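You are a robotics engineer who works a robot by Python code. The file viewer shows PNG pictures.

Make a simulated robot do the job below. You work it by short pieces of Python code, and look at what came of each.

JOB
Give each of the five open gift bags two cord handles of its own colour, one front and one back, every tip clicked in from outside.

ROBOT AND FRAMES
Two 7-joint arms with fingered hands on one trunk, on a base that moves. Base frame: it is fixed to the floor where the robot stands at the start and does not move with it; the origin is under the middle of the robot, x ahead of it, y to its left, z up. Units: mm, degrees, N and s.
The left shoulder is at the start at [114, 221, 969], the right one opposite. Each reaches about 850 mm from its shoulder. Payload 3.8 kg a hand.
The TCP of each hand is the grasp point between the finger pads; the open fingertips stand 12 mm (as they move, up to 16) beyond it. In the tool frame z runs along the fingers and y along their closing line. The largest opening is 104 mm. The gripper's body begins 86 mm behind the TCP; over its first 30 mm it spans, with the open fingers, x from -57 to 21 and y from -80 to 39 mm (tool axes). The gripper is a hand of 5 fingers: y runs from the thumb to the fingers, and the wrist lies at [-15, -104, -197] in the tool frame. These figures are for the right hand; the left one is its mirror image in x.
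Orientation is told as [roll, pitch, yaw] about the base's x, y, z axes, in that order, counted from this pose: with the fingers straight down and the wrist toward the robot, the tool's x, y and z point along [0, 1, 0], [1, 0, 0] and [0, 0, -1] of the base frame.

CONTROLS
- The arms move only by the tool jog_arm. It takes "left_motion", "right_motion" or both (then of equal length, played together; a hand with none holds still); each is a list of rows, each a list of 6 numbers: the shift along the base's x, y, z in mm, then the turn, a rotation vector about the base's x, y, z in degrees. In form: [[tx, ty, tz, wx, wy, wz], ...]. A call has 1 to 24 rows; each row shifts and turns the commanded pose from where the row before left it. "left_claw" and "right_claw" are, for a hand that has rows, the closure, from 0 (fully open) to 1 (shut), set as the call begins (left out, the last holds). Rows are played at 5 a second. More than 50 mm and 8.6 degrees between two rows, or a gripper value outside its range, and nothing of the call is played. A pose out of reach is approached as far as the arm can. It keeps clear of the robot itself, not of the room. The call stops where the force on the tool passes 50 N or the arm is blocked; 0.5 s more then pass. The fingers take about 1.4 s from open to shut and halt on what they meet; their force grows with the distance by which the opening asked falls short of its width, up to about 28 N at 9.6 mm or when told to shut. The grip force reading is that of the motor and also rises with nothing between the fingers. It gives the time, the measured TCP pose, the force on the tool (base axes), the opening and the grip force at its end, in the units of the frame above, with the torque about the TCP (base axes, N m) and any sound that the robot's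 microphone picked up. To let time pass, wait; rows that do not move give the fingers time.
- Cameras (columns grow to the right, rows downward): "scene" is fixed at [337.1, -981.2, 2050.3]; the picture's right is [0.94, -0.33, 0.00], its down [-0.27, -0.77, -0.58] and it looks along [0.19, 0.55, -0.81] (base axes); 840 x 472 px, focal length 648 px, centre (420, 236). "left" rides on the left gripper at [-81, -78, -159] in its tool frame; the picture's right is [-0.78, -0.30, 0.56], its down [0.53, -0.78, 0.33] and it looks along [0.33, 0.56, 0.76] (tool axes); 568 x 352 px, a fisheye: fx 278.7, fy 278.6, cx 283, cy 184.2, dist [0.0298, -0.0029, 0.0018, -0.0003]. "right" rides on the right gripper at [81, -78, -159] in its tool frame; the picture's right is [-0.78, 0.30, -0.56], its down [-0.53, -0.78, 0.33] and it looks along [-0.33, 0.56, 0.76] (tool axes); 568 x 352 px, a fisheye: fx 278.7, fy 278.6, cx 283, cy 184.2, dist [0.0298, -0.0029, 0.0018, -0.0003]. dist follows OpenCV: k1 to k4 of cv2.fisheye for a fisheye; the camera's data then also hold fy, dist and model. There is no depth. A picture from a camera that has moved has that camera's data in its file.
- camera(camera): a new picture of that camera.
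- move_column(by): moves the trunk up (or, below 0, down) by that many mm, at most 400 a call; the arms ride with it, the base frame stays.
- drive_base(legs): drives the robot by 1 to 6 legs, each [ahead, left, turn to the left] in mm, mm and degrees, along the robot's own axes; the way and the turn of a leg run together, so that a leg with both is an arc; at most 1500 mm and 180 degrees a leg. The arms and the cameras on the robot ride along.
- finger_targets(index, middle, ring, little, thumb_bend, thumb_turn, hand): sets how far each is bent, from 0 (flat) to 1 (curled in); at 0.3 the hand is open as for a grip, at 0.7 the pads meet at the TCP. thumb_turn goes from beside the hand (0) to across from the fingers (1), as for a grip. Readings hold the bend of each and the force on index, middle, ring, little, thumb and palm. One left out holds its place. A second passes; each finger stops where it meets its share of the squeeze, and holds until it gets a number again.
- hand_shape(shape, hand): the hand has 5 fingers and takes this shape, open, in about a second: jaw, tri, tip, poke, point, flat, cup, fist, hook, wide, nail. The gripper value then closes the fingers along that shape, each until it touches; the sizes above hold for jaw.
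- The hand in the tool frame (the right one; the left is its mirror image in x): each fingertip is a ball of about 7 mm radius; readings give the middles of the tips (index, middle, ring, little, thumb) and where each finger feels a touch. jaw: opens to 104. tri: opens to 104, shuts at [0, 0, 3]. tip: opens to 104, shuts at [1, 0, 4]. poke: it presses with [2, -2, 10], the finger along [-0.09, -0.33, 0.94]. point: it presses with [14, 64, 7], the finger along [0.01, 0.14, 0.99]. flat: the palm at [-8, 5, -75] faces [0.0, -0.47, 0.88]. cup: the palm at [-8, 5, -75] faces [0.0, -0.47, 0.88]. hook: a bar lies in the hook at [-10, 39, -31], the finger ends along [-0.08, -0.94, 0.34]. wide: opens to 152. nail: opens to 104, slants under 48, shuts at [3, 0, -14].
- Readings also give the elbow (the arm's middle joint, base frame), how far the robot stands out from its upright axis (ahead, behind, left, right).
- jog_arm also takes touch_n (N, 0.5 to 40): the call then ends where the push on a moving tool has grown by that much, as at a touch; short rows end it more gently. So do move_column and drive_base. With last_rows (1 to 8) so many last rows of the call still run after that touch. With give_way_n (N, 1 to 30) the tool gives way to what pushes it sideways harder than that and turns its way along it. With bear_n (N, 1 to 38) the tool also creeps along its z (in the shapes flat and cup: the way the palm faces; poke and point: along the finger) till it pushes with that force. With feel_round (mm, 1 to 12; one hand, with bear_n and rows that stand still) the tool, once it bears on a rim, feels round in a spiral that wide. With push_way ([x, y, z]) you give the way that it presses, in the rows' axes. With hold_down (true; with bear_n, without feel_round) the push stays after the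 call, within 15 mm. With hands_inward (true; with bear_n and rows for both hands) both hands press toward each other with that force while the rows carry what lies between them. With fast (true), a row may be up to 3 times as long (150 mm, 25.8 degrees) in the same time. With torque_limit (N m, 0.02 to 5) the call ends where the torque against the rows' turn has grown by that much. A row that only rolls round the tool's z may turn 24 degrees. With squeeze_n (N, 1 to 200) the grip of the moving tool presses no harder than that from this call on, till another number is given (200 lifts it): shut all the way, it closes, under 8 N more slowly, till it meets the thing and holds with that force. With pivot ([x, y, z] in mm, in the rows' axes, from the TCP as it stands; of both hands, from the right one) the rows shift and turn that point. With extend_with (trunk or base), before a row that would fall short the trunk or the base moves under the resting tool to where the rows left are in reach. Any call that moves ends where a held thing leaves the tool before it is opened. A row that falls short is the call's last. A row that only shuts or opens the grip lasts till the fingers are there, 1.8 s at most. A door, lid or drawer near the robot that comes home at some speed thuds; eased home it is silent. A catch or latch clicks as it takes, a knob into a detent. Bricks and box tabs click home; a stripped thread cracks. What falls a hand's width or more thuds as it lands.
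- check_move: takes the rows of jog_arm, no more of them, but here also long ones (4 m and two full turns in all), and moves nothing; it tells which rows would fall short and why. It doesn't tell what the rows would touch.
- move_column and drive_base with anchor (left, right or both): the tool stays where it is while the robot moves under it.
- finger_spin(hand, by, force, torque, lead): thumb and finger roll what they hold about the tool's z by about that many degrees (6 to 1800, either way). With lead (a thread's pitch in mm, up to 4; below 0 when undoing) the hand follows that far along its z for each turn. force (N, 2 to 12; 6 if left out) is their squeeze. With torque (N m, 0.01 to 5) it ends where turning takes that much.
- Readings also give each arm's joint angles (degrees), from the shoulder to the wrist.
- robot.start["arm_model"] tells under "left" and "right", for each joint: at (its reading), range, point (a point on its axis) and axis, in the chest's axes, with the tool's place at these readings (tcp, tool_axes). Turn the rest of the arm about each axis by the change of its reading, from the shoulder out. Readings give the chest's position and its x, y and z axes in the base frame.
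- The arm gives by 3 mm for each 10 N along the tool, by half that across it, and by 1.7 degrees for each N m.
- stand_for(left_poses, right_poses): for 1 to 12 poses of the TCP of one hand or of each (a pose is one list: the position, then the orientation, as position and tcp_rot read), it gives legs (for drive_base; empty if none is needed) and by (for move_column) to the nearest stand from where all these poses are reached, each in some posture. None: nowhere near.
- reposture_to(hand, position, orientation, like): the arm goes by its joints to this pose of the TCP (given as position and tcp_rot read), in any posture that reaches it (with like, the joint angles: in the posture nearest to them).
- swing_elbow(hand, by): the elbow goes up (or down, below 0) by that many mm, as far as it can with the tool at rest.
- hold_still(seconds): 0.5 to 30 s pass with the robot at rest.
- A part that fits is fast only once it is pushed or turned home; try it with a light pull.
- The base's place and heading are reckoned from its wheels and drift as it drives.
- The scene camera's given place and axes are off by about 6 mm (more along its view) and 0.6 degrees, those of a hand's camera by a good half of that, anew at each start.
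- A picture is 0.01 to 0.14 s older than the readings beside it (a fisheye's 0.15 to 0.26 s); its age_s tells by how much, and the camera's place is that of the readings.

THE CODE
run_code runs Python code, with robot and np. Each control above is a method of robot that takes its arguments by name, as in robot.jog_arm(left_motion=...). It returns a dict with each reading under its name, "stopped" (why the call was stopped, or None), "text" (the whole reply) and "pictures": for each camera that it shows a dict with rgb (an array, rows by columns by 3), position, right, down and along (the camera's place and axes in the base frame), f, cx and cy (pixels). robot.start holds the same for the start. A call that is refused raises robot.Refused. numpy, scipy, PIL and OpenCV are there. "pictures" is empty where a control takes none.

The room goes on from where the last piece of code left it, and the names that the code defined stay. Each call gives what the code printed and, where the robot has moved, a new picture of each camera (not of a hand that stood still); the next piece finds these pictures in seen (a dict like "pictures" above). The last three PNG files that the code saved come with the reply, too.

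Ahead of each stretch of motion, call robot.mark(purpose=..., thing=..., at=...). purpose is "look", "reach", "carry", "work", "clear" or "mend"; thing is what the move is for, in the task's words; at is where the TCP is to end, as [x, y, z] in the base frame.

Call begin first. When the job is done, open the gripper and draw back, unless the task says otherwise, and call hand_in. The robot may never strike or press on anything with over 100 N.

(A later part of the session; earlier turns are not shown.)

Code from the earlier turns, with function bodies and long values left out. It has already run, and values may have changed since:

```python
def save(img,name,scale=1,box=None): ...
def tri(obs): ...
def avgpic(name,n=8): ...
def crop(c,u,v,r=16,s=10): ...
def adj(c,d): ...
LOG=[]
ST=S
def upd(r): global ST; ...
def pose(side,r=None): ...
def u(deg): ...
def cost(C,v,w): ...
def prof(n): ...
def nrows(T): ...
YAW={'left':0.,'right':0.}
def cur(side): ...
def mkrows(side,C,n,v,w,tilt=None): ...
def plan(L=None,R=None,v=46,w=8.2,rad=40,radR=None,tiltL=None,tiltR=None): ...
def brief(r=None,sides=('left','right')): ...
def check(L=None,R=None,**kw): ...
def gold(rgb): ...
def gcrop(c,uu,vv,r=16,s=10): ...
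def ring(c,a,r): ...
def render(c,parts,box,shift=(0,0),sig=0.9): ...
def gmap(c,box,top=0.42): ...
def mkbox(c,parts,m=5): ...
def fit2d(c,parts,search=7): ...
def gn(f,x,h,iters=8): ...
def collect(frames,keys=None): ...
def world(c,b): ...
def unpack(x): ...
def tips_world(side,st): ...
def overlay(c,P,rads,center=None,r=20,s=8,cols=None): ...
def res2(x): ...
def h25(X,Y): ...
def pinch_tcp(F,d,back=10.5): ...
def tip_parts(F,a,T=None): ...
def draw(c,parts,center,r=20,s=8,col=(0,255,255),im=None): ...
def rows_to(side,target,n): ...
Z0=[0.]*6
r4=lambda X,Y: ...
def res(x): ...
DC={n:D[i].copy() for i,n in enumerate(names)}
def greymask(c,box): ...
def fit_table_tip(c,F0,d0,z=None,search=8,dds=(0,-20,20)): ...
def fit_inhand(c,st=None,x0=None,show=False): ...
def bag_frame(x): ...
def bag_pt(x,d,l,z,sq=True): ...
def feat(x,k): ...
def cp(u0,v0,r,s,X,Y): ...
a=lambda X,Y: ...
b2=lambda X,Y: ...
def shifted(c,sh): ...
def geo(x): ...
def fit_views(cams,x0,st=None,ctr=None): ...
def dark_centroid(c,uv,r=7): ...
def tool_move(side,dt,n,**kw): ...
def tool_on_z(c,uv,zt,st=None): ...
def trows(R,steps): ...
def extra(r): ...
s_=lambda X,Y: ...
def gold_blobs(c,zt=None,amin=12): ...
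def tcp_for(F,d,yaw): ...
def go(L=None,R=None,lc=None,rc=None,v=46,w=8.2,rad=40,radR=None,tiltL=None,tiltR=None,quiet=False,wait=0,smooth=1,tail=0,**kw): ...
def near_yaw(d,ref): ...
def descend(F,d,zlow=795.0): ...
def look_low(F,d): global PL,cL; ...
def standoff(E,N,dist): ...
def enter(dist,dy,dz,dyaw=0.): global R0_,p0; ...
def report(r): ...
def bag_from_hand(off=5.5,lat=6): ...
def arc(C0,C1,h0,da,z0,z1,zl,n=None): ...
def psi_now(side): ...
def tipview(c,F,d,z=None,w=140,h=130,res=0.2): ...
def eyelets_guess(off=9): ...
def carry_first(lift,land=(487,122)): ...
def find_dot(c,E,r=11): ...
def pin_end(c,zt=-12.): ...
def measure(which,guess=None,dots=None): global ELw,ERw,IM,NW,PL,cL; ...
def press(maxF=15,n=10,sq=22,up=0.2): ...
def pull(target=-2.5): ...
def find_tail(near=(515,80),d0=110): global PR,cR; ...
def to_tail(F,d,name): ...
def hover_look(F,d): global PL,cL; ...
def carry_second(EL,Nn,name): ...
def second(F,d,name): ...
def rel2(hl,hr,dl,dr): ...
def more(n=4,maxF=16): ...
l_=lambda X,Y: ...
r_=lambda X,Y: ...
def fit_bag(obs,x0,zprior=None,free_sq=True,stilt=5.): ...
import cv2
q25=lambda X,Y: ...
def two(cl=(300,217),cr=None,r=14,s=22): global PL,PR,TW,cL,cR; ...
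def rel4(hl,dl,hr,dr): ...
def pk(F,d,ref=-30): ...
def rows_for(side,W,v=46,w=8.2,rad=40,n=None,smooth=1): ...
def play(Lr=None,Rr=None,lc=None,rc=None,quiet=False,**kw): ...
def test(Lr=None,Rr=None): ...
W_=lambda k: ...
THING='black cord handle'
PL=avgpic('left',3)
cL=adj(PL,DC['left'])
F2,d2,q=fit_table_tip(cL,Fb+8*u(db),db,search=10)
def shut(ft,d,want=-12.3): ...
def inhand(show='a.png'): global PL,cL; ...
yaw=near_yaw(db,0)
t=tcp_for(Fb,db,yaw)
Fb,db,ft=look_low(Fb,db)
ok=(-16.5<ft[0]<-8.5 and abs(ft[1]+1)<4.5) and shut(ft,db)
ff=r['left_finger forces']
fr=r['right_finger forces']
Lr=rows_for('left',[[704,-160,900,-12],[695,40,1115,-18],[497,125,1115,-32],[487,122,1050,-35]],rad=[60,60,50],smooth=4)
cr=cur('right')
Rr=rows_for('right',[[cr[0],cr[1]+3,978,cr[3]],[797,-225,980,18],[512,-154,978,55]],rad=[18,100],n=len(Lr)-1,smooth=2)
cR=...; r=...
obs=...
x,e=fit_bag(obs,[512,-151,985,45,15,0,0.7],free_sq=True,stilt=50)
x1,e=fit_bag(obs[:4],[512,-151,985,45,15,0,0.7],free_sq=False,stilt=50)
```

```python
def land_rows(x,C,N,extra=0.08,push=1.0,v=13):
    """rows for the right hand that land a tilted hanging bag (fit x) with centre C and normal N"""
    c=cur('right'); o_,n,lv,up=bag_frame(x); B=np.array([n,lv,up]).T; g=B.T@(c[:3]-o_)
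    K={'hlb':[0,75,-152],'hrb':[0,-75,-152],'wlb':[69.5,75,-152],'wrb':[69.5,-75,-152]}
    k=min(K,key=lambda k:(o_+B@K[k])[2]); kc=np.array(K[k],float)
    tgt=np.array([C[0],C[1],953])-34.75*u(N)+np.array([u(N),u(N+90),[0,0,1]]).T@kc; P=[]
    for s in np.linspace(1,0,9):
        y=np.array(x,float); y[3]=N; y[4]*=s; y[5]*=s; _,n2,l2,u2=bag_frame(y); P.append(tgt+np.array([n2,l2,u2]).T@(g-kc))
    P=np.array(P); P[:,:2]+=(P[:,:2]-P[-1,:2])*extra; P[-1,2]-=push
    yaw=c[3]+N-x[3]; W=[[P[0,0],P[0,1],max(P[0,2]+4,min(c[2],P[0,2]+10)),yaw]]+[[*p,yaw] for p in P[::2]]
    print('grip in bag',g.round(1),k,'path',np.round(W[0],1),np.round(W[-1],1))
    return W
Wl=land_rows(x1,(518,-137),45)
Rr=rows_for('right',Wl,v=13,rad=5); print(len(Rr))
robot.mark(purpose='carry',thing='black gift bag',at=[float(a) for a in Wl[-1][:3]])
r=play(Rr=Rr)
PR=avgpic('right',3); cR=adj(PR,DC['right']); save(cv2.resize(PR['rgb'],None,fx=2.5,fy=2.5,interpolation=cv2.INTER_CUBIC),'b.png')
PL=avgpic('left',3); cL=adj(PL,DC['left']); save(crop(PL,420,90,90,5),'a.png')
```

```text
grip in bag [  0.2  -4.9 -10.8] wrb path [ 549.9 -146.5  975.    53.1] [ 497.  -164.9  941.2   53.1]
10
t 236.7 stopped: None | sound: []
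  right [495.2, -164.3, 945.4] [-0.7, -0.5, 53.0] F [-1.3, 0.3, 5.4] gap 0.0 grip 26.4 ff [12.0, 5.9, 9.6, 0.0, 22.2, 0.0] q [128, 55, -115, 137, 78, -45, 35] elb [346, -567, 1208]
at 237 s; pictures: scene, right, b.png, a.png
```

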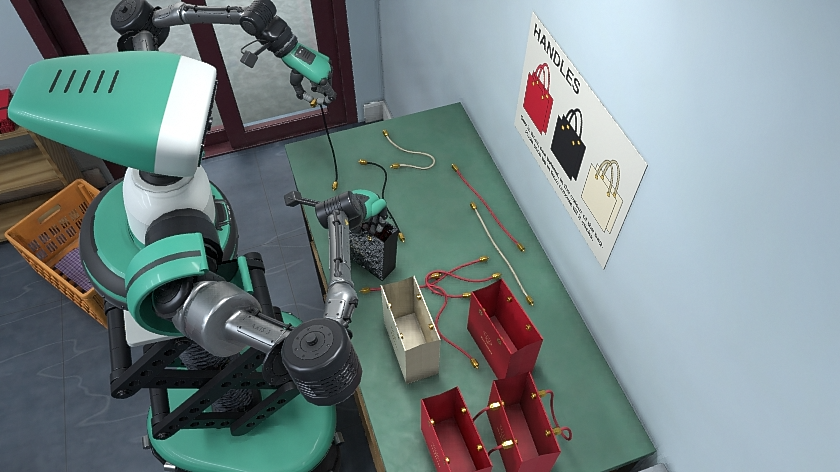

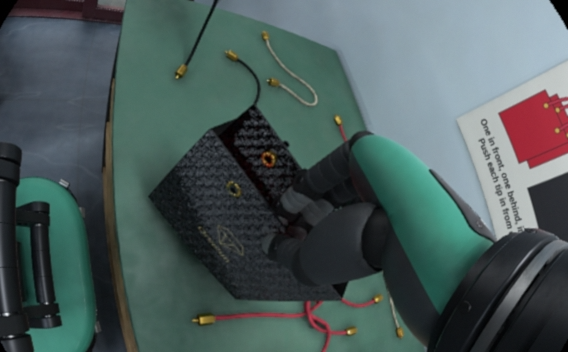

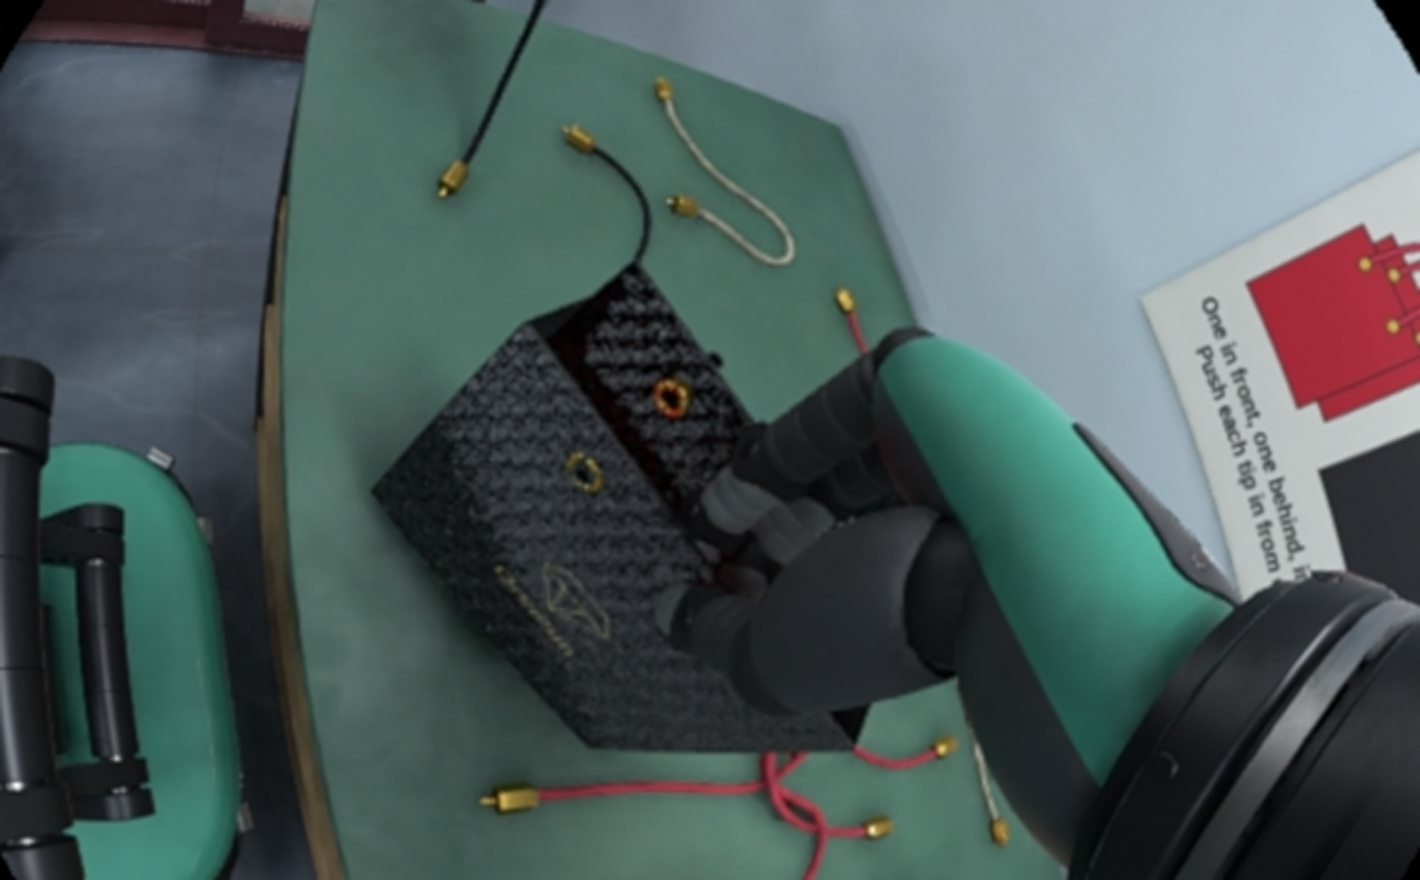

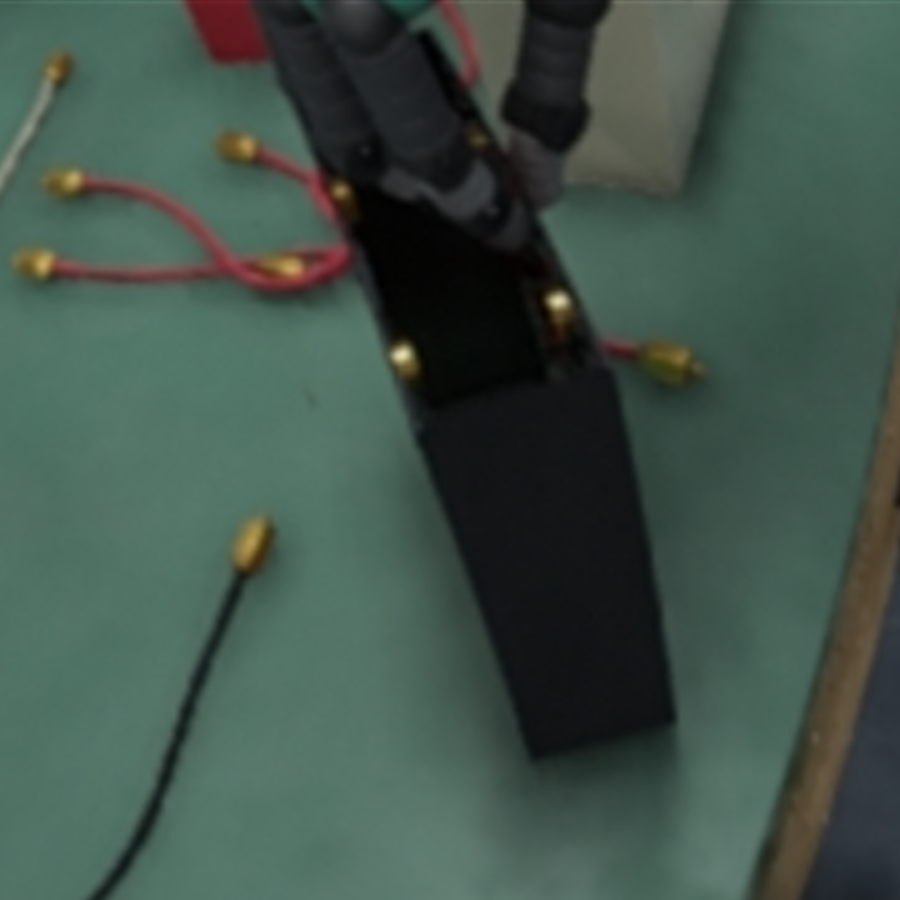

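```python
c5=lambda X,Y:cp(420,90,90,5,X,Y)
obs=[(cR,'hl',q25(526,325)),(cR,'hlb',q25(371,490)),(cR,'hrb',q25(591,746)),(cR,'ring_l',q25(584,473)),(cR,'hr',q25(857,750)),(cR,'wl',q25(636,260)),(cR,'dot_l',q25(714,360)),(cL,'hlb',c5(676,720)),(cL,'wlb',c5(533,759)),(cL,'hl',c5(614,370)),(cL,'wl',c5(419,435))]
x,e=fit_bag(obs,[495,-160,955,42,3,0,0.7],free_sq=True,stilt=50); print(x.round(2),e)
xx=x.copy(); xx[6]=1
for k in('hlb','hrb','wlb','wrb','dot_l','dot_r'): print(k,feat(xx,k).round(1))
```

```text
[ 491.57 -160.75  958.27   33.52    2.44    3.61    0.68] {'hl0': [-0.1, -0.9], 'hlb1': [1.1, 0.6], 'hrb2': [0.4, 0.8], 'ring_l3': [0.7, 0.5], 'hr4': [-1.0, -0.6], 'wl5': [0.0, -0.2], 'dot_l6': [1.0, 0.3], 'hlb7': [0.8, 0.7], 'wlb8': [0.0, 0.9], 'hl9': [0.9, 0.1], 'wl10': [0.2, -0.0]}
hlb [439.7 -93.8 811.4]
hrb [ 522.1 -218.8  802. ]
wlb [497.6 -55.5 808.5]
wrb [ 580.  -180.5  799. ]
dot_l [529.  -92.7 940.1]
dot_r [ 567.4 -151.1  935.7]
at 237 s; pictures: none, as the robot has not moved
```

```python
robot.mark(purpose='mend',thing='black gift bag',at=[485.,-160.5,948.])
Rr=[[-4,1.5,3.4,0,0,-2],[-5,1.7,3.4,0,0,-2],[-3,1.2,0,0,0,-2]]
print(test(None,Rr))
r=play(Rr=Rr,rc=0.76)
PR=avgpic('right',3); cR=adj(PR,DC['right']); save(cv2.resize(PR['rgb'],None,fx=2.5,fy=2.5,interpolation=cv2.INTER_CUBIC),'b.png')
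PL=avgpic('left',3); cL=adj(PL,DC['left']); save(crop(PL,420,90,90,5),'a.png')
```

```text
(3, 'every row is in reach')
t 237.8 stopped: None | sound: []
  right [484.2, -160.4, 949.1] [-0.2, -0.2, 47.0] F [0.4, -0.1, -0.3] gap 19.0 grip 0.0 ff [0.0, 0.0, 0.0, 0.0, 0.0, 0.0] q [129, 54, -114, 140, 74, -49, 47] elb [345, -563, 1214]
at 238 s; pictures: scene, right, b.png, a.png
```

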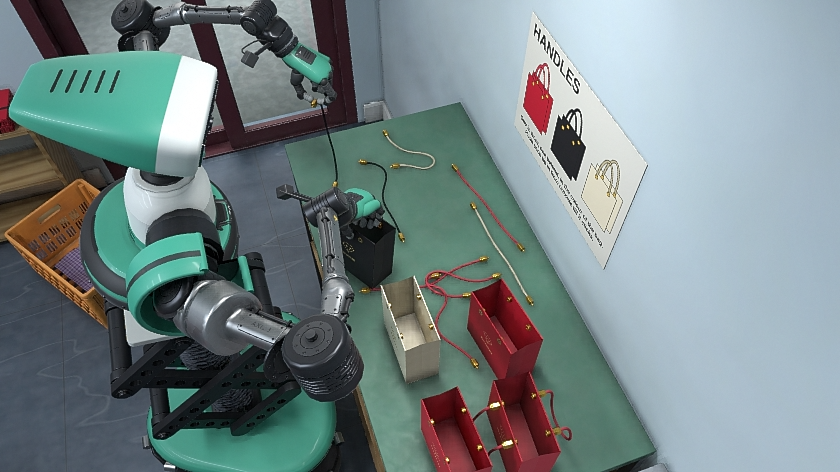

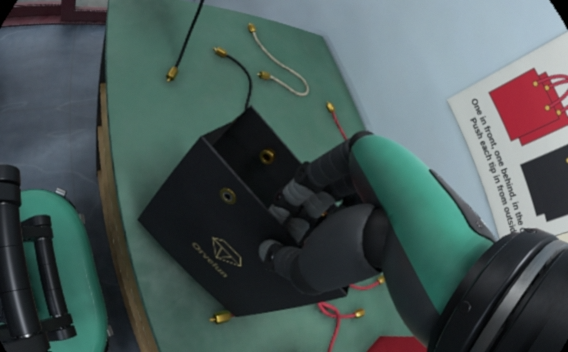

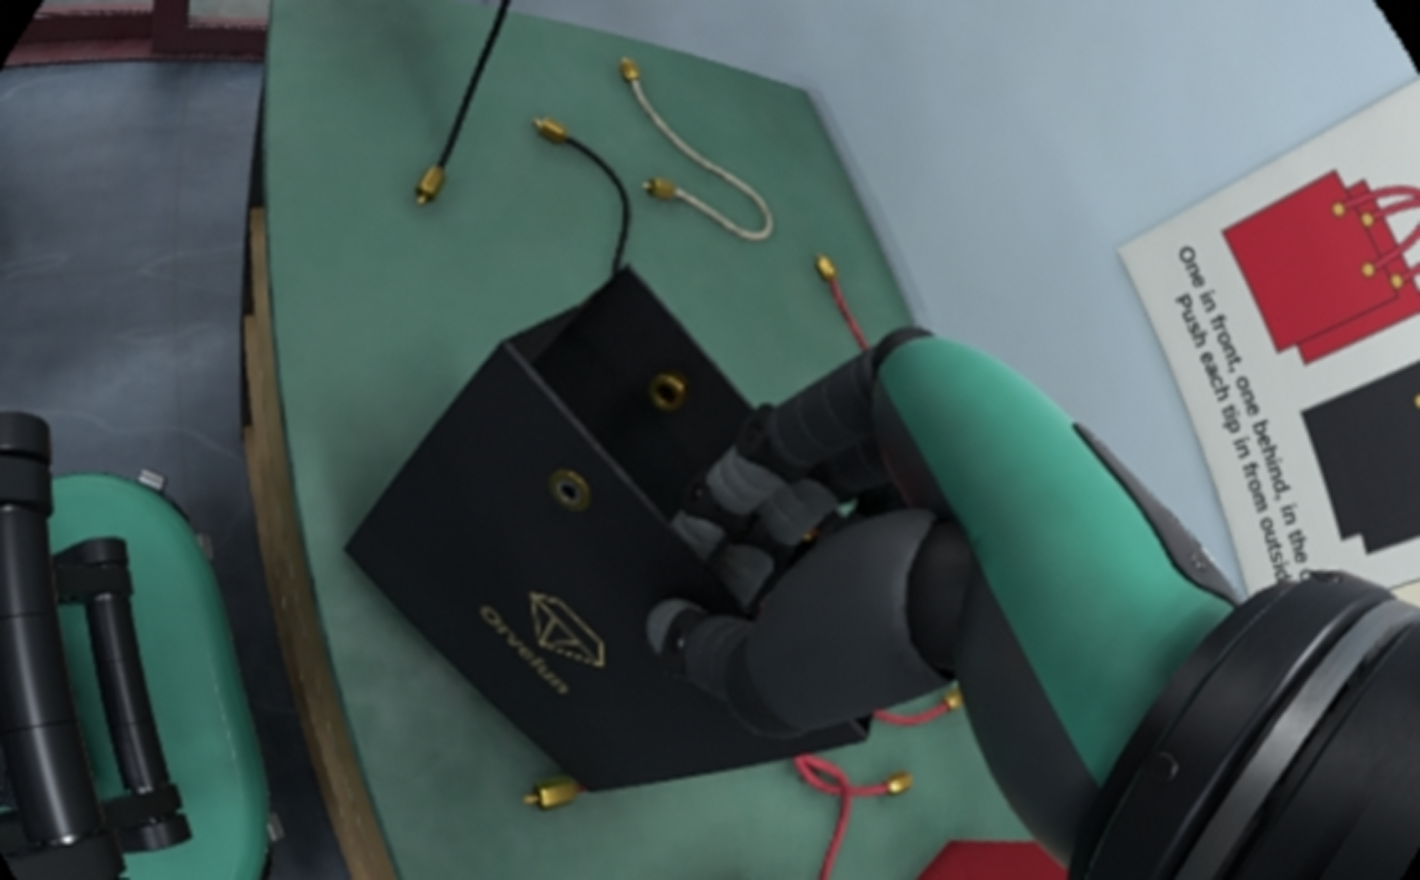

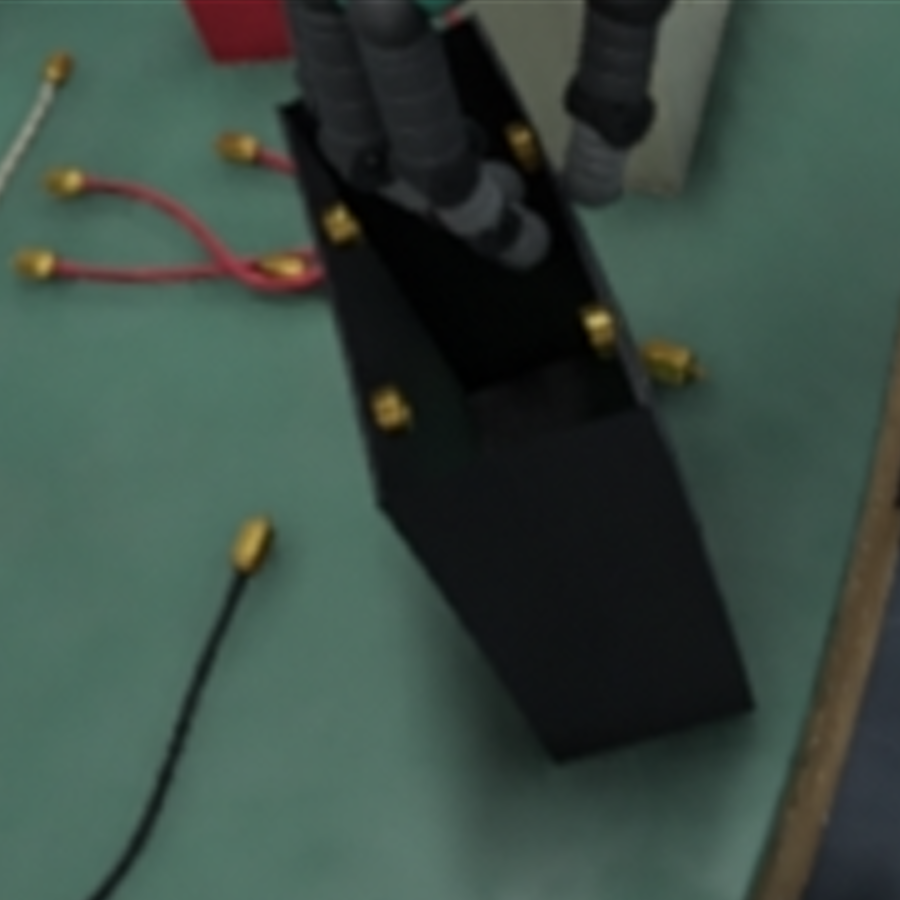

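```python
obs=[(cR,'hl',q25(503,342)),(cR,'hlb',q25(345,549)),(cR,'hrb',q25(594,792)),(cR,'ring_l',q25(569,490)),(cR,'hr',q25(867,741)),(cR,'wl',q25(629,265)),(cL,'hlb',c5(756,708)),(cL,'wlb',c5(557,764)),(cL,'hl',c5(654,405)),(cL,'wl',c5(380,505)),(cL,'wr',c5(277,106)),(cL,'hr',c5(476,15))]
x,e=fit_bag(obs,[485,-160,955,35,3,0,1],free_sq=True,stilt=50); print(x.round(2),e)
xx=x.copy(); xx[6]=1
for k in('hlb','hrb','wlb','wrb','dot_l','dot_r'): print(k,feat(xx,k).round(1))
print(ST['right_fingertips'],ST.get('right_touch'))
PS=avgpic('scene',3); save(crop(PS,375,255,50,9),'a.png')
PR2=avgpic('right',3); print(np.abs(PR2['rgb'].astype(float)-PR['rgb']).mean()); save(cv2.resize(PR2['rgb'],None,fx=2.5,fy=2.5,interpolation=cv2.INTER_CUBIC),'b.png')
```

```text
[ 479.28 -156.16  960.49   30.17   10.32   -0.07    0.94] {'hl0': [-0.6, -0.1], 'hlb1': [0.1, 0.0], 'hrb2': [-1.3, 0.1], 'ring_l3': [0.1, 0.5], 'hr4': [-0.6, -0.7], 'wl5': [-0.7, 0.0], 'hlb6': [-0.1, -0.0], 'wlb7': [-0.3, 0.0], 'hl8': [-1.5, -0.3], 'wl9': [-0.3, -0.7], 'wr10': [-0.4, -0.5], 'hr11': [-0.6, -1.5]}
hlb [ 418.1 -105.2  810.9]
hrb [ 493.5 -234.8  811. ]
wlb [477.2 -70.8 798.4]
wrb [ 552.7 -200.5  798.6]
dot_l [518.1 -93.1 930.8]
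dot_r [ 553.3 -153.6  930.9]
[[6.5, 17.3, 4.1], [-11.5, 13.7, 3.4], [-27.6, 14.8, -0.8], [-41.8, 17.0, -12.3], [1.4, -20.1, 2.5]] None
0.5487522673922322
at 238 s; pictures: a.png, b.png
```

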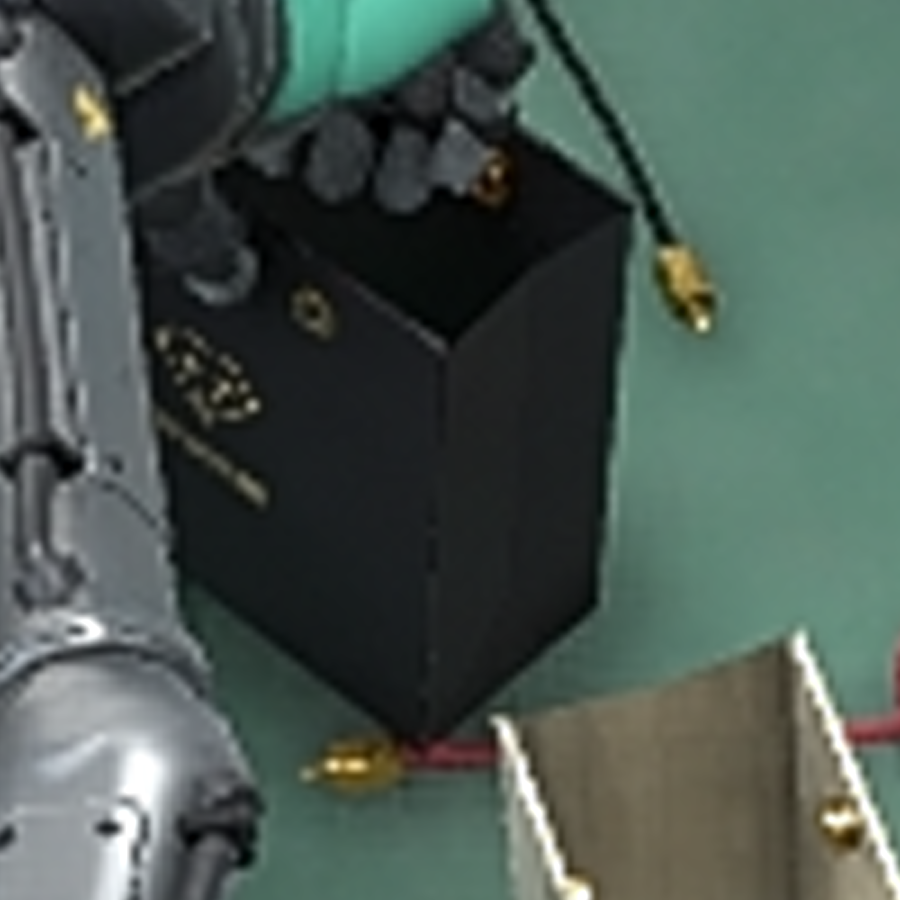

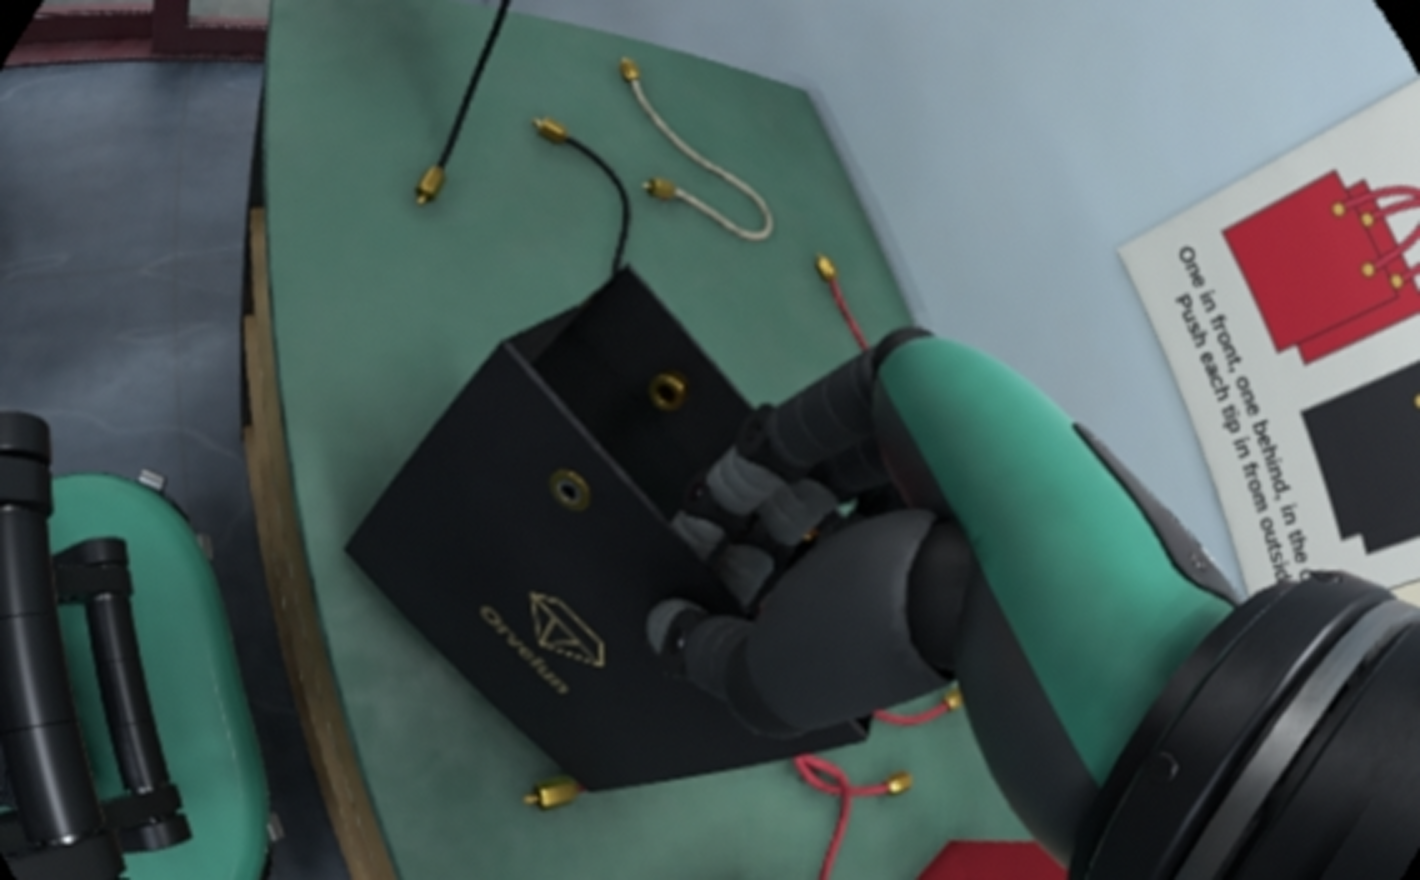

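```python
last=None
for i,l in enumerate(LOG):
    if 'right_position' not in l or l['right_grasp_force']<8: continue
    key=np.round(l['right_position'],0)
    if last is not None and np.abs(key-last).max()<3: continue
    last=key; T=l['right_fingertips']
    print(i,l['clock'],l['right_position'],l['right_tcp_rot'][2],'Fz',l['right_wrist_force'][2],'ff',l['right_finger forces'][:5],'tips',T[0],T[1],T[2],T[4],'touch',[t for t in (l.get('right_touch') or []) if t])
```

```text
6 18.9 [473.2, -104.1, 940.0] 23.9 Fz 0.4 ff [13.7, 1.9, 1.7, 0.1, 17.4] tips [5.8, 2.9, 3.7] [-9.4, 3.1, 1.7] [-28.9, 1.2, 0.0] [0.8, -8.3, 3.7] touch [[6.3, -1.5, 4.1], [-10.1, -2.9, 2.0], [-27.2, -5.2, -0.3], [0.1, -3.2, 3.4]]
20 49.2 [501.4, -150.2, 941.3] 52.9 Fz 3.3 ff [5.7, 1.6, 0.6, 0.1, 9.5] tips [4.5, 4.2, 4.6] [-11.1, 4.4, 3.4] [-27.7, 3.7, -0.1] [-0.2, -7.9, 1.3] touch [[6.7, 0.2, 2.8], [-10.9, -1.4, 2.2], [-26.3, -2.9, -0.9], [-1.1, -2.2, 3.2]]
21 54.3 [496.3, -157.7, 937.9] 52.8 Fz -0.2 ff [5.5, 2.1, 0.5, 0.0, 8.3] tips [5.7, 5.3, 2.9] [-9.7, 3.8, 2.2] [-27.7, 3.7, -0.1] [-0.2, -7.9, 1.3] touch [[6.9, 1.7, 4.3], [-9.9, -0.9, 2.0], [-26.9, -2.8, 0.2], [0.3, -3.0, 2.0]]
23 59.7 [496.9, -158.1, 935.3] 52.7 Fz 8.0 ff [5.6, 2.5, 0.3, 0.0, 9.3] tips [5.7, 5.3, 2.9] [-10.1, 4.3, 1.8] [-27.0, 1.9, -1.3] [-0.2, -7.9, 1.3] touch [[6.0, 0.3, 4.1], [-10.1, -2.7, 1.8], [-27.7, -3.0, -1.3], [0.5, -3.0, 2.4]]
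25 63.8 [496.5, -157.3, 931.5] 52.9 Fz 7.7 ff [5.1, 1.7, 0.3, 2.9, 9.4] tips [5.8, 3.7, 3.8] [-10.5, 3.6, 2.0] [-27.0, 1.9, -1.3] [-0.5, -9.2, 2.5] touch [[7.0, -0.3, 4.2], [-10.1, -1.8, 2.3], [-42.5, 1.1, -6.4], [0.2, -4.3, 1.4]]
27 68.6 [494.8, -159.1, 927.3] 52.8 Fz 6.2 ff [2.9, 0.1, 0.1, 0.2, 11.6] tips [5.6, 4.2, 2.4] [-11.2, 4.5, 1.9] [-27.0, 1.9, -1.3] [0.3, -11.1, 2.9] touch [[7.7, -0.4, 4.1], [-1.1, -6.8, 3.1]]
31 73.3 [495.6, -158.6, 923.9] 52.8 Fz 15.1 ff [13.4, 3.5, 0.1, 2.2, 22.3] tips [4.8, 4.1, 3.3] [-11.3, 1.6, 1.2] [-27.2, 0.4, -2.3] [1.2, -6.9, 2.1] touch [[6.4, -0.5, 4.4], [-9.7, -3.8, 1.3], [-41.5, -1.8, -11.4], [-0.1, -2.7, 2.5]]
40 94.2 [493.0, -159.1, 923.9] 52.8 Fz 16.9 ff [11.7, 1.8, 0.1, 0.5, 26.9] tips [5.8, 2.4, 3.1] [-10.7, 1.0, 0.7] [-27.2, 0.4, -2.3] [2.0, -9.2, 2.2] touch [[7.2, -0.5, 3.6], [-10.0, -4.0, 1.0], [-41.4, -3.0, -11.7], [0.8, -4.2, 1.9]]
42 96.2 [494.0, -158.5, 920.4] 52.8 Fz 15.2 ff [13.3, 2.0, 0.0, 0.8, 24.5] tips [5.8, 2.4, 3.1] [-10.7, 1.0, 0.7] [-27.2, 0.4, -2.3] [1.3, -8.5, 2.5] touch [[7.4, -1.1, 3.1], [-10.0, -3.9, 1.0], [-41.1, -2.9, -12.3], [1.1, -4.4, 2.6]]
43 97.6 [497.1, -157.6, 921.9] 52.9 Fz 15.0 ff [15.2, 3.2, 0.3, 2.4, 21.1] tips [5.9, 3.9, 4.2] [-11.9, 1.4, 0.5] [-27.2, 0.4, -2.3] [1.4, -6.8, 1.7] touch [[6.8, 0.0, 4.7], [-9.8, -2.8, 1.7], [-25.2, -5.8, -2.3], [-41.1, -1.1, -11.7], [2.0, -3.5, 2.3]]
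46 104.7 [538.2, -168.8, 925.3] 140.8 Fz 12.6 ff [15.8, 4.7, 0.1, 0.2, 23.3] tips [7.5, 4.4, 4.5] [-11.1, 1.8, -0.7] [-27.2, 0.4, -2.3] [1.9, -6.9, 1.9] touch [[7.6, 1.0, 4.1], [-9.4, -3.3, -0.1], [1.0, -3.0, 1.8]]
47 107.3 [514.3, -169.2, 920.6] 143.2 Fz 0.8 ff [14.2, 4.3, 0.0, 0.7, 19.1] tips [5.7, 4.6, 3.7] [-10.9, 2.0, 1.7] [-27.2, 0.4, -2.3] [1.9, -6.9, 1.9] touch [[6.7, 1.0, 4.0], [-10.2, -3.3, 0.9], [-40.7, -3.5, -13.1], [0.8, -2.9, 1.5]]
51 120.6 [481.0, -113.0, 940.2] -44.7 Fz 0.4 ff [12.4, 2.0, 1.9, 0.0, 16.3] tips [3.8, 3.8, 4.4] [-10.6, 2.7, 2.6] [-27.9, 0.1, -0.4] [1.4, -8.0, 1.6] touch [[4.2, -0.1, 3.9], [-9.9, -2.5, 2.1], [-26.1, -6.4, -0.2], [-0.5, -4.0, 1.6]]
56 129.6 [496.6, -154.7, 940.3] 54.9 Fz 6.3 ff [12.2, 1.3, 2.3, 0.0, 17.8] tips [3.9, 3.9, 3.6] [-11.4, 4.1, 2.8] [-27.7, 1.3, 0.1] [-1.3, -7.3, 2.3] touch [[4.1, 0.1, 4.8], [-10.4, -2.0, 1.7], [-27.3, -4.1, 0.3], [-2.0, -3.1, 2.7]]
64 149.5 [496.3, -154.2, 935.4] 54.9 Fz 12.3 ff [10.4, 1.5, 2.5, 0.1, 18.1] tips [4.2, 2.9, 3.6] [-11.3, 3.2, 3.2] [-28.5, 0.2, 0.0] [-1.4, -8.5, 3.2] touch [[5.0, -0.9, 4.1], [-10.8, -3.1, 3.4], [-27.0, -5.3, -0.2], [-0.8, -4.2, 3.2]]
65 153.8 [497.6, -154.9, 929.4] 55.0 Fz 13.1 ff [12.1, 1.3, 1.8, 5.1, 17.6] tips [6.5, 4.5, 3.9] [-11.3, 3.2, 3.2] [-28.5, 0.2, 0.0] [2.7, -8.0, 2.6] touch [[7.1, 0.2, 4.1], [-9.8, -2.4, 3.5], [-27.0, -5.8, 0.4], [-42.1, 0.0, -8.8], [0.4, -3.3, 2.1]]
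68 163.0 [495.0, -154.6, 924.5] 54.9 Fz 12.4 ff [10.6, 0.6, 1.0, 1.9, 21.1] tips [3.4, 1.2, 4.1] [-9.9, 0.9, 2.0] [-27.9, -1.3, -0.7] [-1.4, -11.0, 3.0] touch [[4.8, -2.1, 3.8], [-8.9, -4.5, 2.3], [-27.1, -7.1, 0.2], [-42.7, -2.2, -12.2], [-3.5, -6.4, 3.2]]
70 170.0 [496.9, -154.0, 920.8] 54.9 Fz 6.8 ff [11.2, 1.9, 1.5, 3.5, 18.0] tips [4.8, 3.1, 3.7] [-10.5, 2.2, 2.2] [-26.9, -2.2, -0.1] [0.7, -9.2, 3.0] touch [[6.4, -1.0, 4.3], [-10.2, -3.9, 1.9], [-25.8, -7.1, 0.3], [-42.4, -2.8, -11.8], [0.1, -3.9, 1.2]]
78 184.9 [494.2, -156.6, 918.4] 54.6 Fz 7.1 ff [8.1, 0.7, 0.7, 0.0, 19.8] tips [5.8, 1.4, 4.1] [-10.8, -0.4, 1.2] [-26.8, -3.5, -0.8] [1.1, -11.3, 2.8] touch [[6.7, -2.9, 3.8], [-10.0, -6.3, 2.2], [-26.4, -9.3, -0.9], [0.2, -7.3, 3.4]]
80 188.1 [505.8, -145.8, 918.8] 54.8 Fz 1.2 ff [12.3, 2.4, 1.4, 1.1, 17.0] tips [6.3, 4.8, 4.0] [-10.3, 1.8, 1.1] [-27.3, -2.2, -1.9] [0.6, -8.8, 3.4] touch [[7.3, -0.5, 3.9], [-9.7, -3.1, 0.4], [-26.3, -7.8, -0.1], [-40.3, -3.2, -12.2], [-1.4, -4.0, 2.6]]
83 193.3 [514.4, -154.6, 943.6] 56.5 Fz 0.6 ff [18.7, 3.7, 7.0, 0.0, 26.4] tips [11.8, 8.8, 3.9] [-9.9, 3.2, 2.9] [-28.6, 1.7, -0.5] [3.4, -6.0, 3.3] touch [[13.0, 3.8, 4.3], [-9.1, -2.2, 2.0], [-25.8, -0.2, 5.7], [2.5, -2.4, 2.2]]
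84 194.5 [513.5, -151.6, 942.8] 56.9 Fz 6.0 ff [14.1, 4.1, 13.2, 0.1, 23.7] tips [5.6, 6.5, 3.5] [-11.2, 2.7, 1.9] [-26.8, 2.0, -1.5] [5.3, -3.8, 2.1] touch [[6.4, 3.2, 3.0], [-9.2, -3.2, 1.9], [-25.4, 0.7, 6.1], [3.0, 0.1, 2.4]]
90 209.5 [649.3, -662.2, 970.0] 9.7 Fz -0.4 ff [16.8, 5.0, 4.6, 0.0, 25.7] tips [10.7, 6.5, 4.6] [-10.8, 5.1, 4.7] [-28.1, 4.6, 1.0] [1.9, -3.4, 2.2] touch [[10.3, 4.4, 3.6], [-10.0, 0.6, 2.4], [-29.6, 3.4, 8.3], [0.6, 0.3, 3.8]]
91 212.9 [629.3, -659.7, 948.7] 15.1 Fz 2.6 ff [14.6, 4.3, 7.7, 0.0, 24.0] tips [4.9, 7.8, 3.4] [-11.8, 4.8, 3.0] [-28.2, 2.3, 0.1] [1.9, -3.4, 2.2] touch [[5.8, 5.2, 2.7], [-9.2, -0.6, 3.3], [-24.5, 1.4, 7.0], [0.4, 0.5, 2.8]]
97 224.6 [801.4, -585.8, 939.4] 9.8 Fz 0.2 ff [15.4, 4.4, 1.4, 0.0, 21.0] tips [5.2, 5.9, 4.6] [-10.1, 1.7, 1.9] [-27.1, 1.6, -0.8] [4.0, -5.7, 1.2] touch [[6.7, 2.8, 3.8], [-8.1, -4.0, 1.9], [-25.1, -3.3, 0.1], [2.0, -1.7, 1.6]]
101 229.4 [800.9, -586.3, 941.5] 9.8 Fz 0.0 ff [16.4, 5.3, 3.3, 0.0, 25.0] tips [5.4, 5.2, 3.3] [-10.1, 1.7, 1.9] [-27.1, 1.9, -1.1] [0.5, -7.0, 2.1] touch [[6.1, 2.3, 2.8], [-8.4, -3.7, 1.7], [-25.6, -3.7, -0.2], [-0.1, -3.2, 2.0]]
102 233.8 [512.6, -151.5, 975.4] 55.1 Fz -0.1 ff [13.0, 6.0, 4.0, 0.0, 22.2] tips [8.5, 4.3, 2.6] [-13.1, 2.7, 3.0] [-27.3, 2.9, 0.5] [-1.1, -7.4, 2.5] touch [[8.9, 0.4, 1.3], [-11.7, -2.7, 2.2], [-23.1, 2.3, 6.4], [-2.8, -3.3, 2.6]]
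103 236.7 [495.2, -164.3, 945.4] 53.0 Fz 5.4 ff [12.0, 5.9, 9.6, 0.0, 22.2] tips [6.5, 5.1, 3.7] [-10.7, 0.2, 2.1] [-26.7, -1.5, -2.8] [1.6, -8.2, 2.6] touch [[8.3, 0.7, 3.9], [-9.0, -5.1, 2.4], [-24.4, -2.4, 4.1], [-0.2, -4.9, 2.8]]
at 238 s; pictures: none, as the robot has not moved
```

```python
robot.mark(purpose='mend',thing='black gift bag',at=[496.5,-152.,944.])
cr=cur('right')
r=play(Rr=rows_for('right',[[480.5,-150,951,47]],v=8),quiet=True)
r=play(Rr=[Z0]*2,rc=1); print(r.get('right_touch'))
Rr=rows_for('right',[[482,-149,963,47],[504,-145,960,53]],v=10,w=3,rad=8); print(test(None,Rr))
r=play(Rr=Rr); print(r.get('right_touch'))
PR=avgpic('right',3); cR=adj(PR,DC['right']); save(cv2.resize(PR['rgb'],None,fx=2.5,fy=2.5,interpolation=cv2.INTER_CUBIC),'b.png')
PL=avgpic('left',3); cL=adj(PL,DC['left']); save(crop(PL,420,90,90,5),'a.png')
```

```text
t 240.5 stopped: None | sound: []
  right [480.8, -151.1, 951.0] [0.2, -0.2, 47.2] F [-0.2, 0.1, 0.2] gap 0.1 grip 25.6 ff [12.9, 6.6, 1.1, 0.0, 20.5, 0.0] q [128, 52, -113, 140, 74, -49, 49] elb [355, -554, 1216]
[[5.9, 2.7, 3.3], [-7.8, -0.7, 1.4], [-25.2, -5.1, -2.2], None, [0.4, -1.1, 1.6]]
(5, 'every row is in reach')
t 242.0 stopped: None | sound: []
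  right [504.0, -144.4, 959.3] [0.1, 0.2, 52.9] F [0.0, 0.2, -0.2] gap 0.1 grip 26.1 ff [13.1, 6.4, 1.0, 0.0, 20.4, 0.0] q [127, 50, -112, 133, 82, -46, 36] elb [364, -544, 1221]
[[5.9, 3.4, 2.9], [-8.5, -1.1, 2.1], [-24.4, -4.5, -2.0], None, [0.5, -1.2, 1.9]]
at 242 s; pictures: scene, right, b.png, a.png
```

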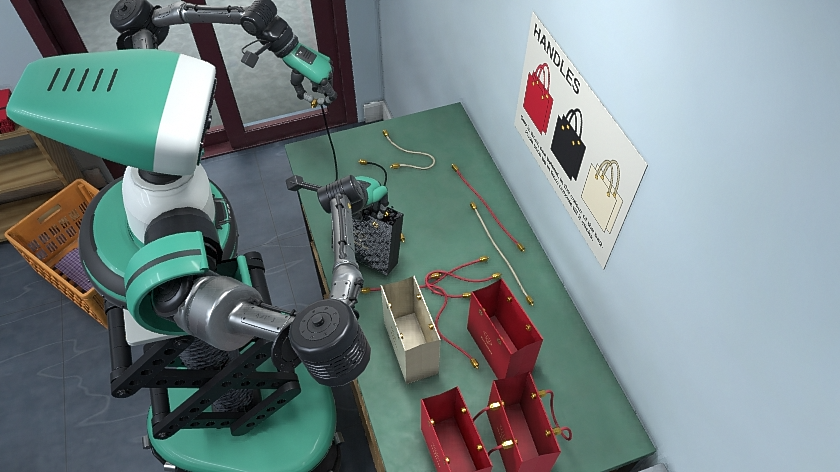

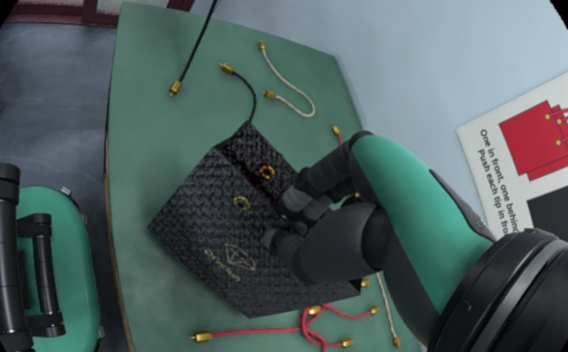

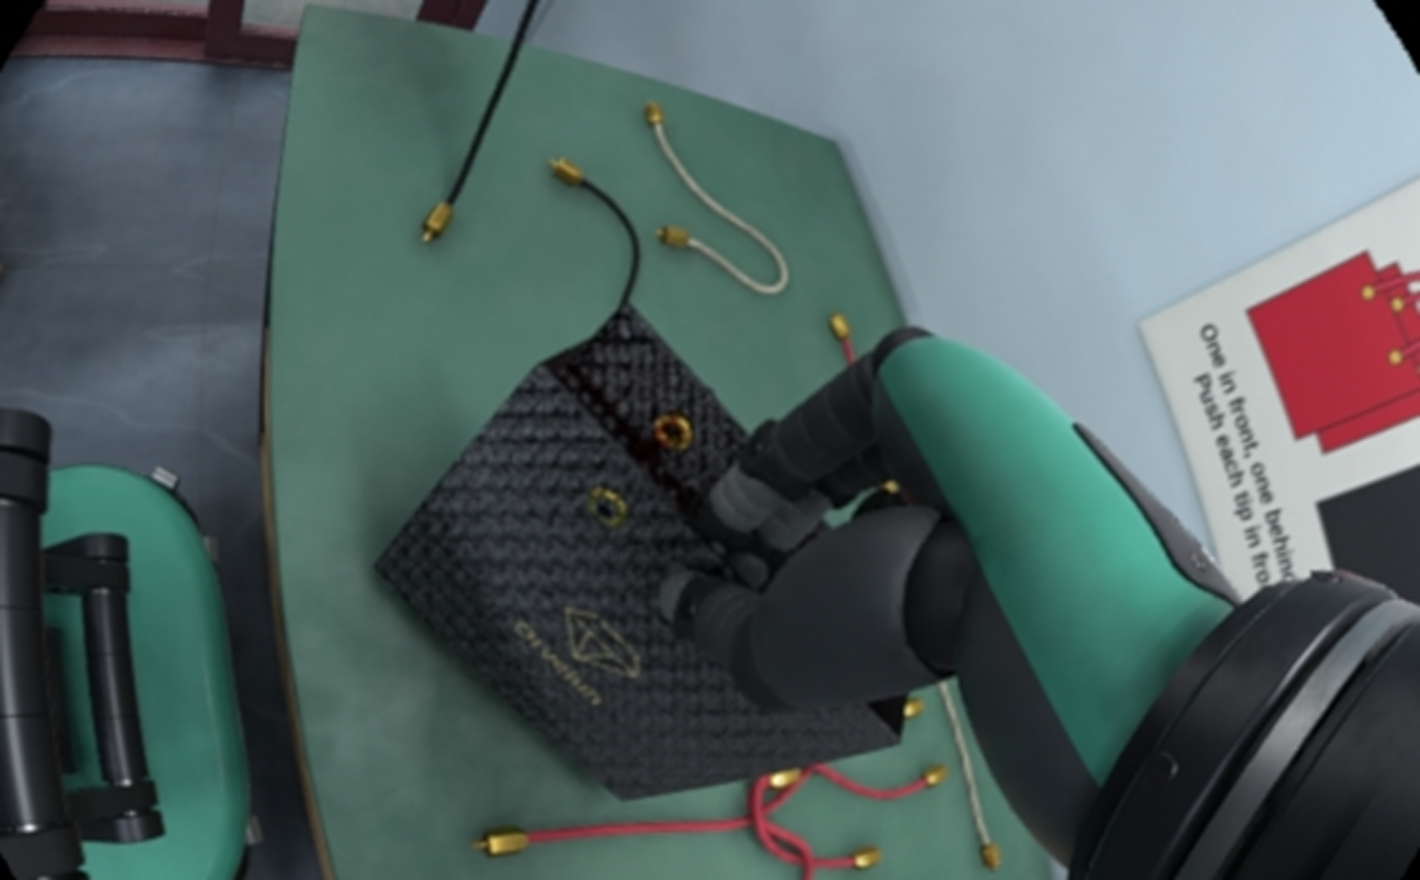

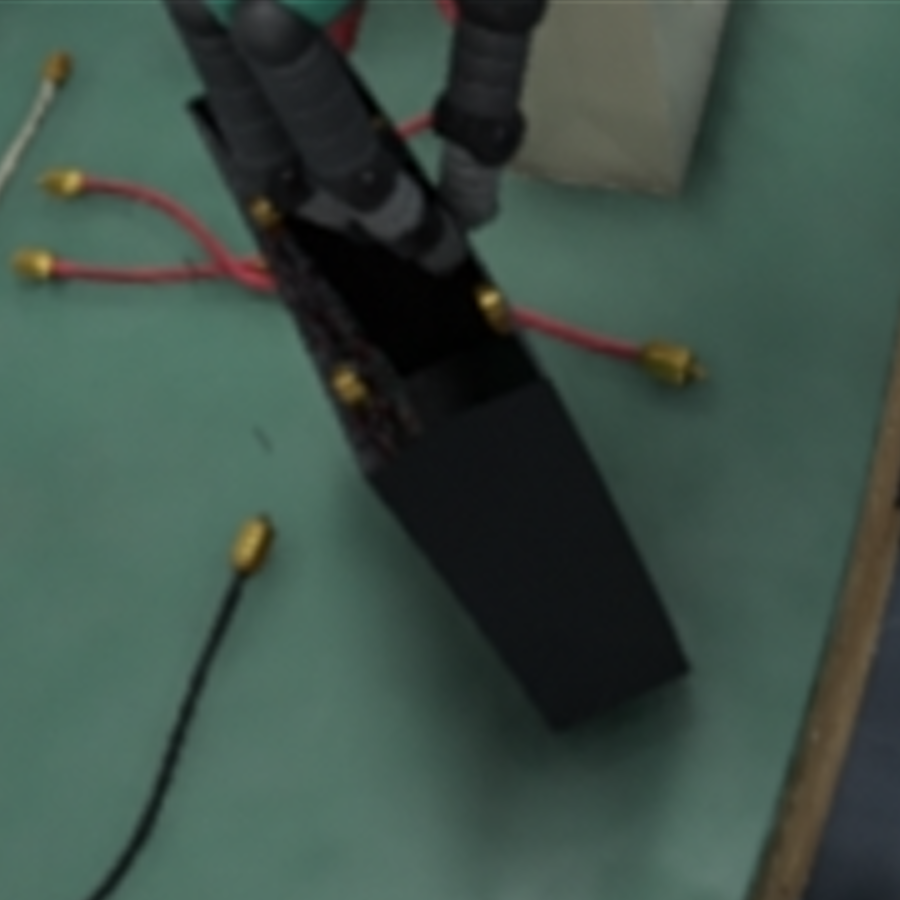

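```python
obs=[(cR,'hl',q25(543,363)),(cR,'hlb',q25(374,567)),(cR,'hrb',q25(622,799)),(cR,'ring_l',q25(607,507)),(cR,'hr',q25(900,744)),(cR,'wl',q25(627,300)),(cL,'hlb',c5(691,670)),(cL,'wlb',c5(555,733)),(cL,'hl',c5(550,380)),(cL,'wl',c5(366,478)),(cL,'wr',c5(187,106)),(cL,'dot_l',c5(263,438)),(cL,'dot_r',c5(190,262))]
x,e=fit_bag(obs,[500,-145,965,43,8,0,.7],free_sq=True,stilt=50); print(x.round(2),e)
xx=x.copy(); xx[6]=1
for k in('hlb','hrb','wlb','wrb','dot_l','dot_r'): print(k,feat(xx,k).round(1))
print(ST['right_fingertips'])
```

```text
[ 510.24 -144.13  971.15   37.58   12.2    -0.27    0.67] {'hl0': [-1.7, 0.2], 'hlb1': [-3.2, 0.7], 'hrb2': [-1.7, -0.1], 'ring_l3': [0.1, -0.1], 'hr4': [-1.2, -3.7], 'wl5': [-1.9, 0.3], 'hlb6': [-0.3, 0.0], 'wlb7': [-0.7, -0.3], 'hl8': [-3.5, -0.8], 'wl9': [-3.4, -0.7], 'wr10': [-0.5, -1.3], 'dot_l11': [-1.9, -0.6], 'dot_r12': [-0.5, -0.4]}
hlb [ 439.4 -104.9  822.2]
hrb [ 531.  -223.7  822.9]
wlb [493.2 -63.5 807.5]
wrb [ 584.8 -182.3  808.2]
dot_l [539.8 -77.3 939.2]
dot_r [ 582.6 -132.7  939.5]
[[5.1, 6.5, 4.1], [-9.9, 4.1, 3.0], [-26.8, -0.9, -0.6], [-42.0, 2.5, -12.4], [1.8, -5.5, 1.3]]
at 242 s; pictures: none, as the robot has not moved
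```

```python
Wl=land_rows(x,(523,-134),40,extra=0.1,push=3)
Rr=rows_for('right',Wl,v=11,rad=5); print(len(Rr),test(None,Rr))
robot.mark(purpose='carry',thing='black gift bag',at=[float(a) for a in Wl[-1][:3]])
r=play(Rr=Rr); print(r.get('right_touch'))
def views():
    global PR,cR,PL,cL
    PR=avgpic('right',3); cR=adj(PR,DC['right']); save(cv2.resize(PR['rgb'],None,fx=2.5,fy=2.5,interpolation=cv2.INTER_CUBIC),'b.png')
    PL=avgpic('left',3); cL=adj(PL,DC['left']); save(crop(PL,420,90,90,5),'a.png')
views()
```

```text
grip in bag [ -2.5   3.7 -12.6] wlb path [ 517.9 -132.5  959.3   55.3] [ 492.1 -155.1  937.4   55.3]
7 (7, 'every row is in reach')
t 244.3 stopped: None | sound: []
  right [491.3, -155.1, 943.1] [-0.3, -0.1, 55.3] F [0.1, -1.6, 10.6] gap 0.1 grip 25.8 ff [16.1, 4.3, 2.8, 0.0, 25.9, 0.0] q [125, 54, -113, 136, 79, -45, 33] elb [356, -562, 1203]
[[8.5, 1.8, 2.8], [-11.2, -2.2, 2.5], [-26.2, -5.0, -0.5], None, [0.0, -1.6, 3.1]]
at 244 s; pictures: scene, right, b.png, a.png
```

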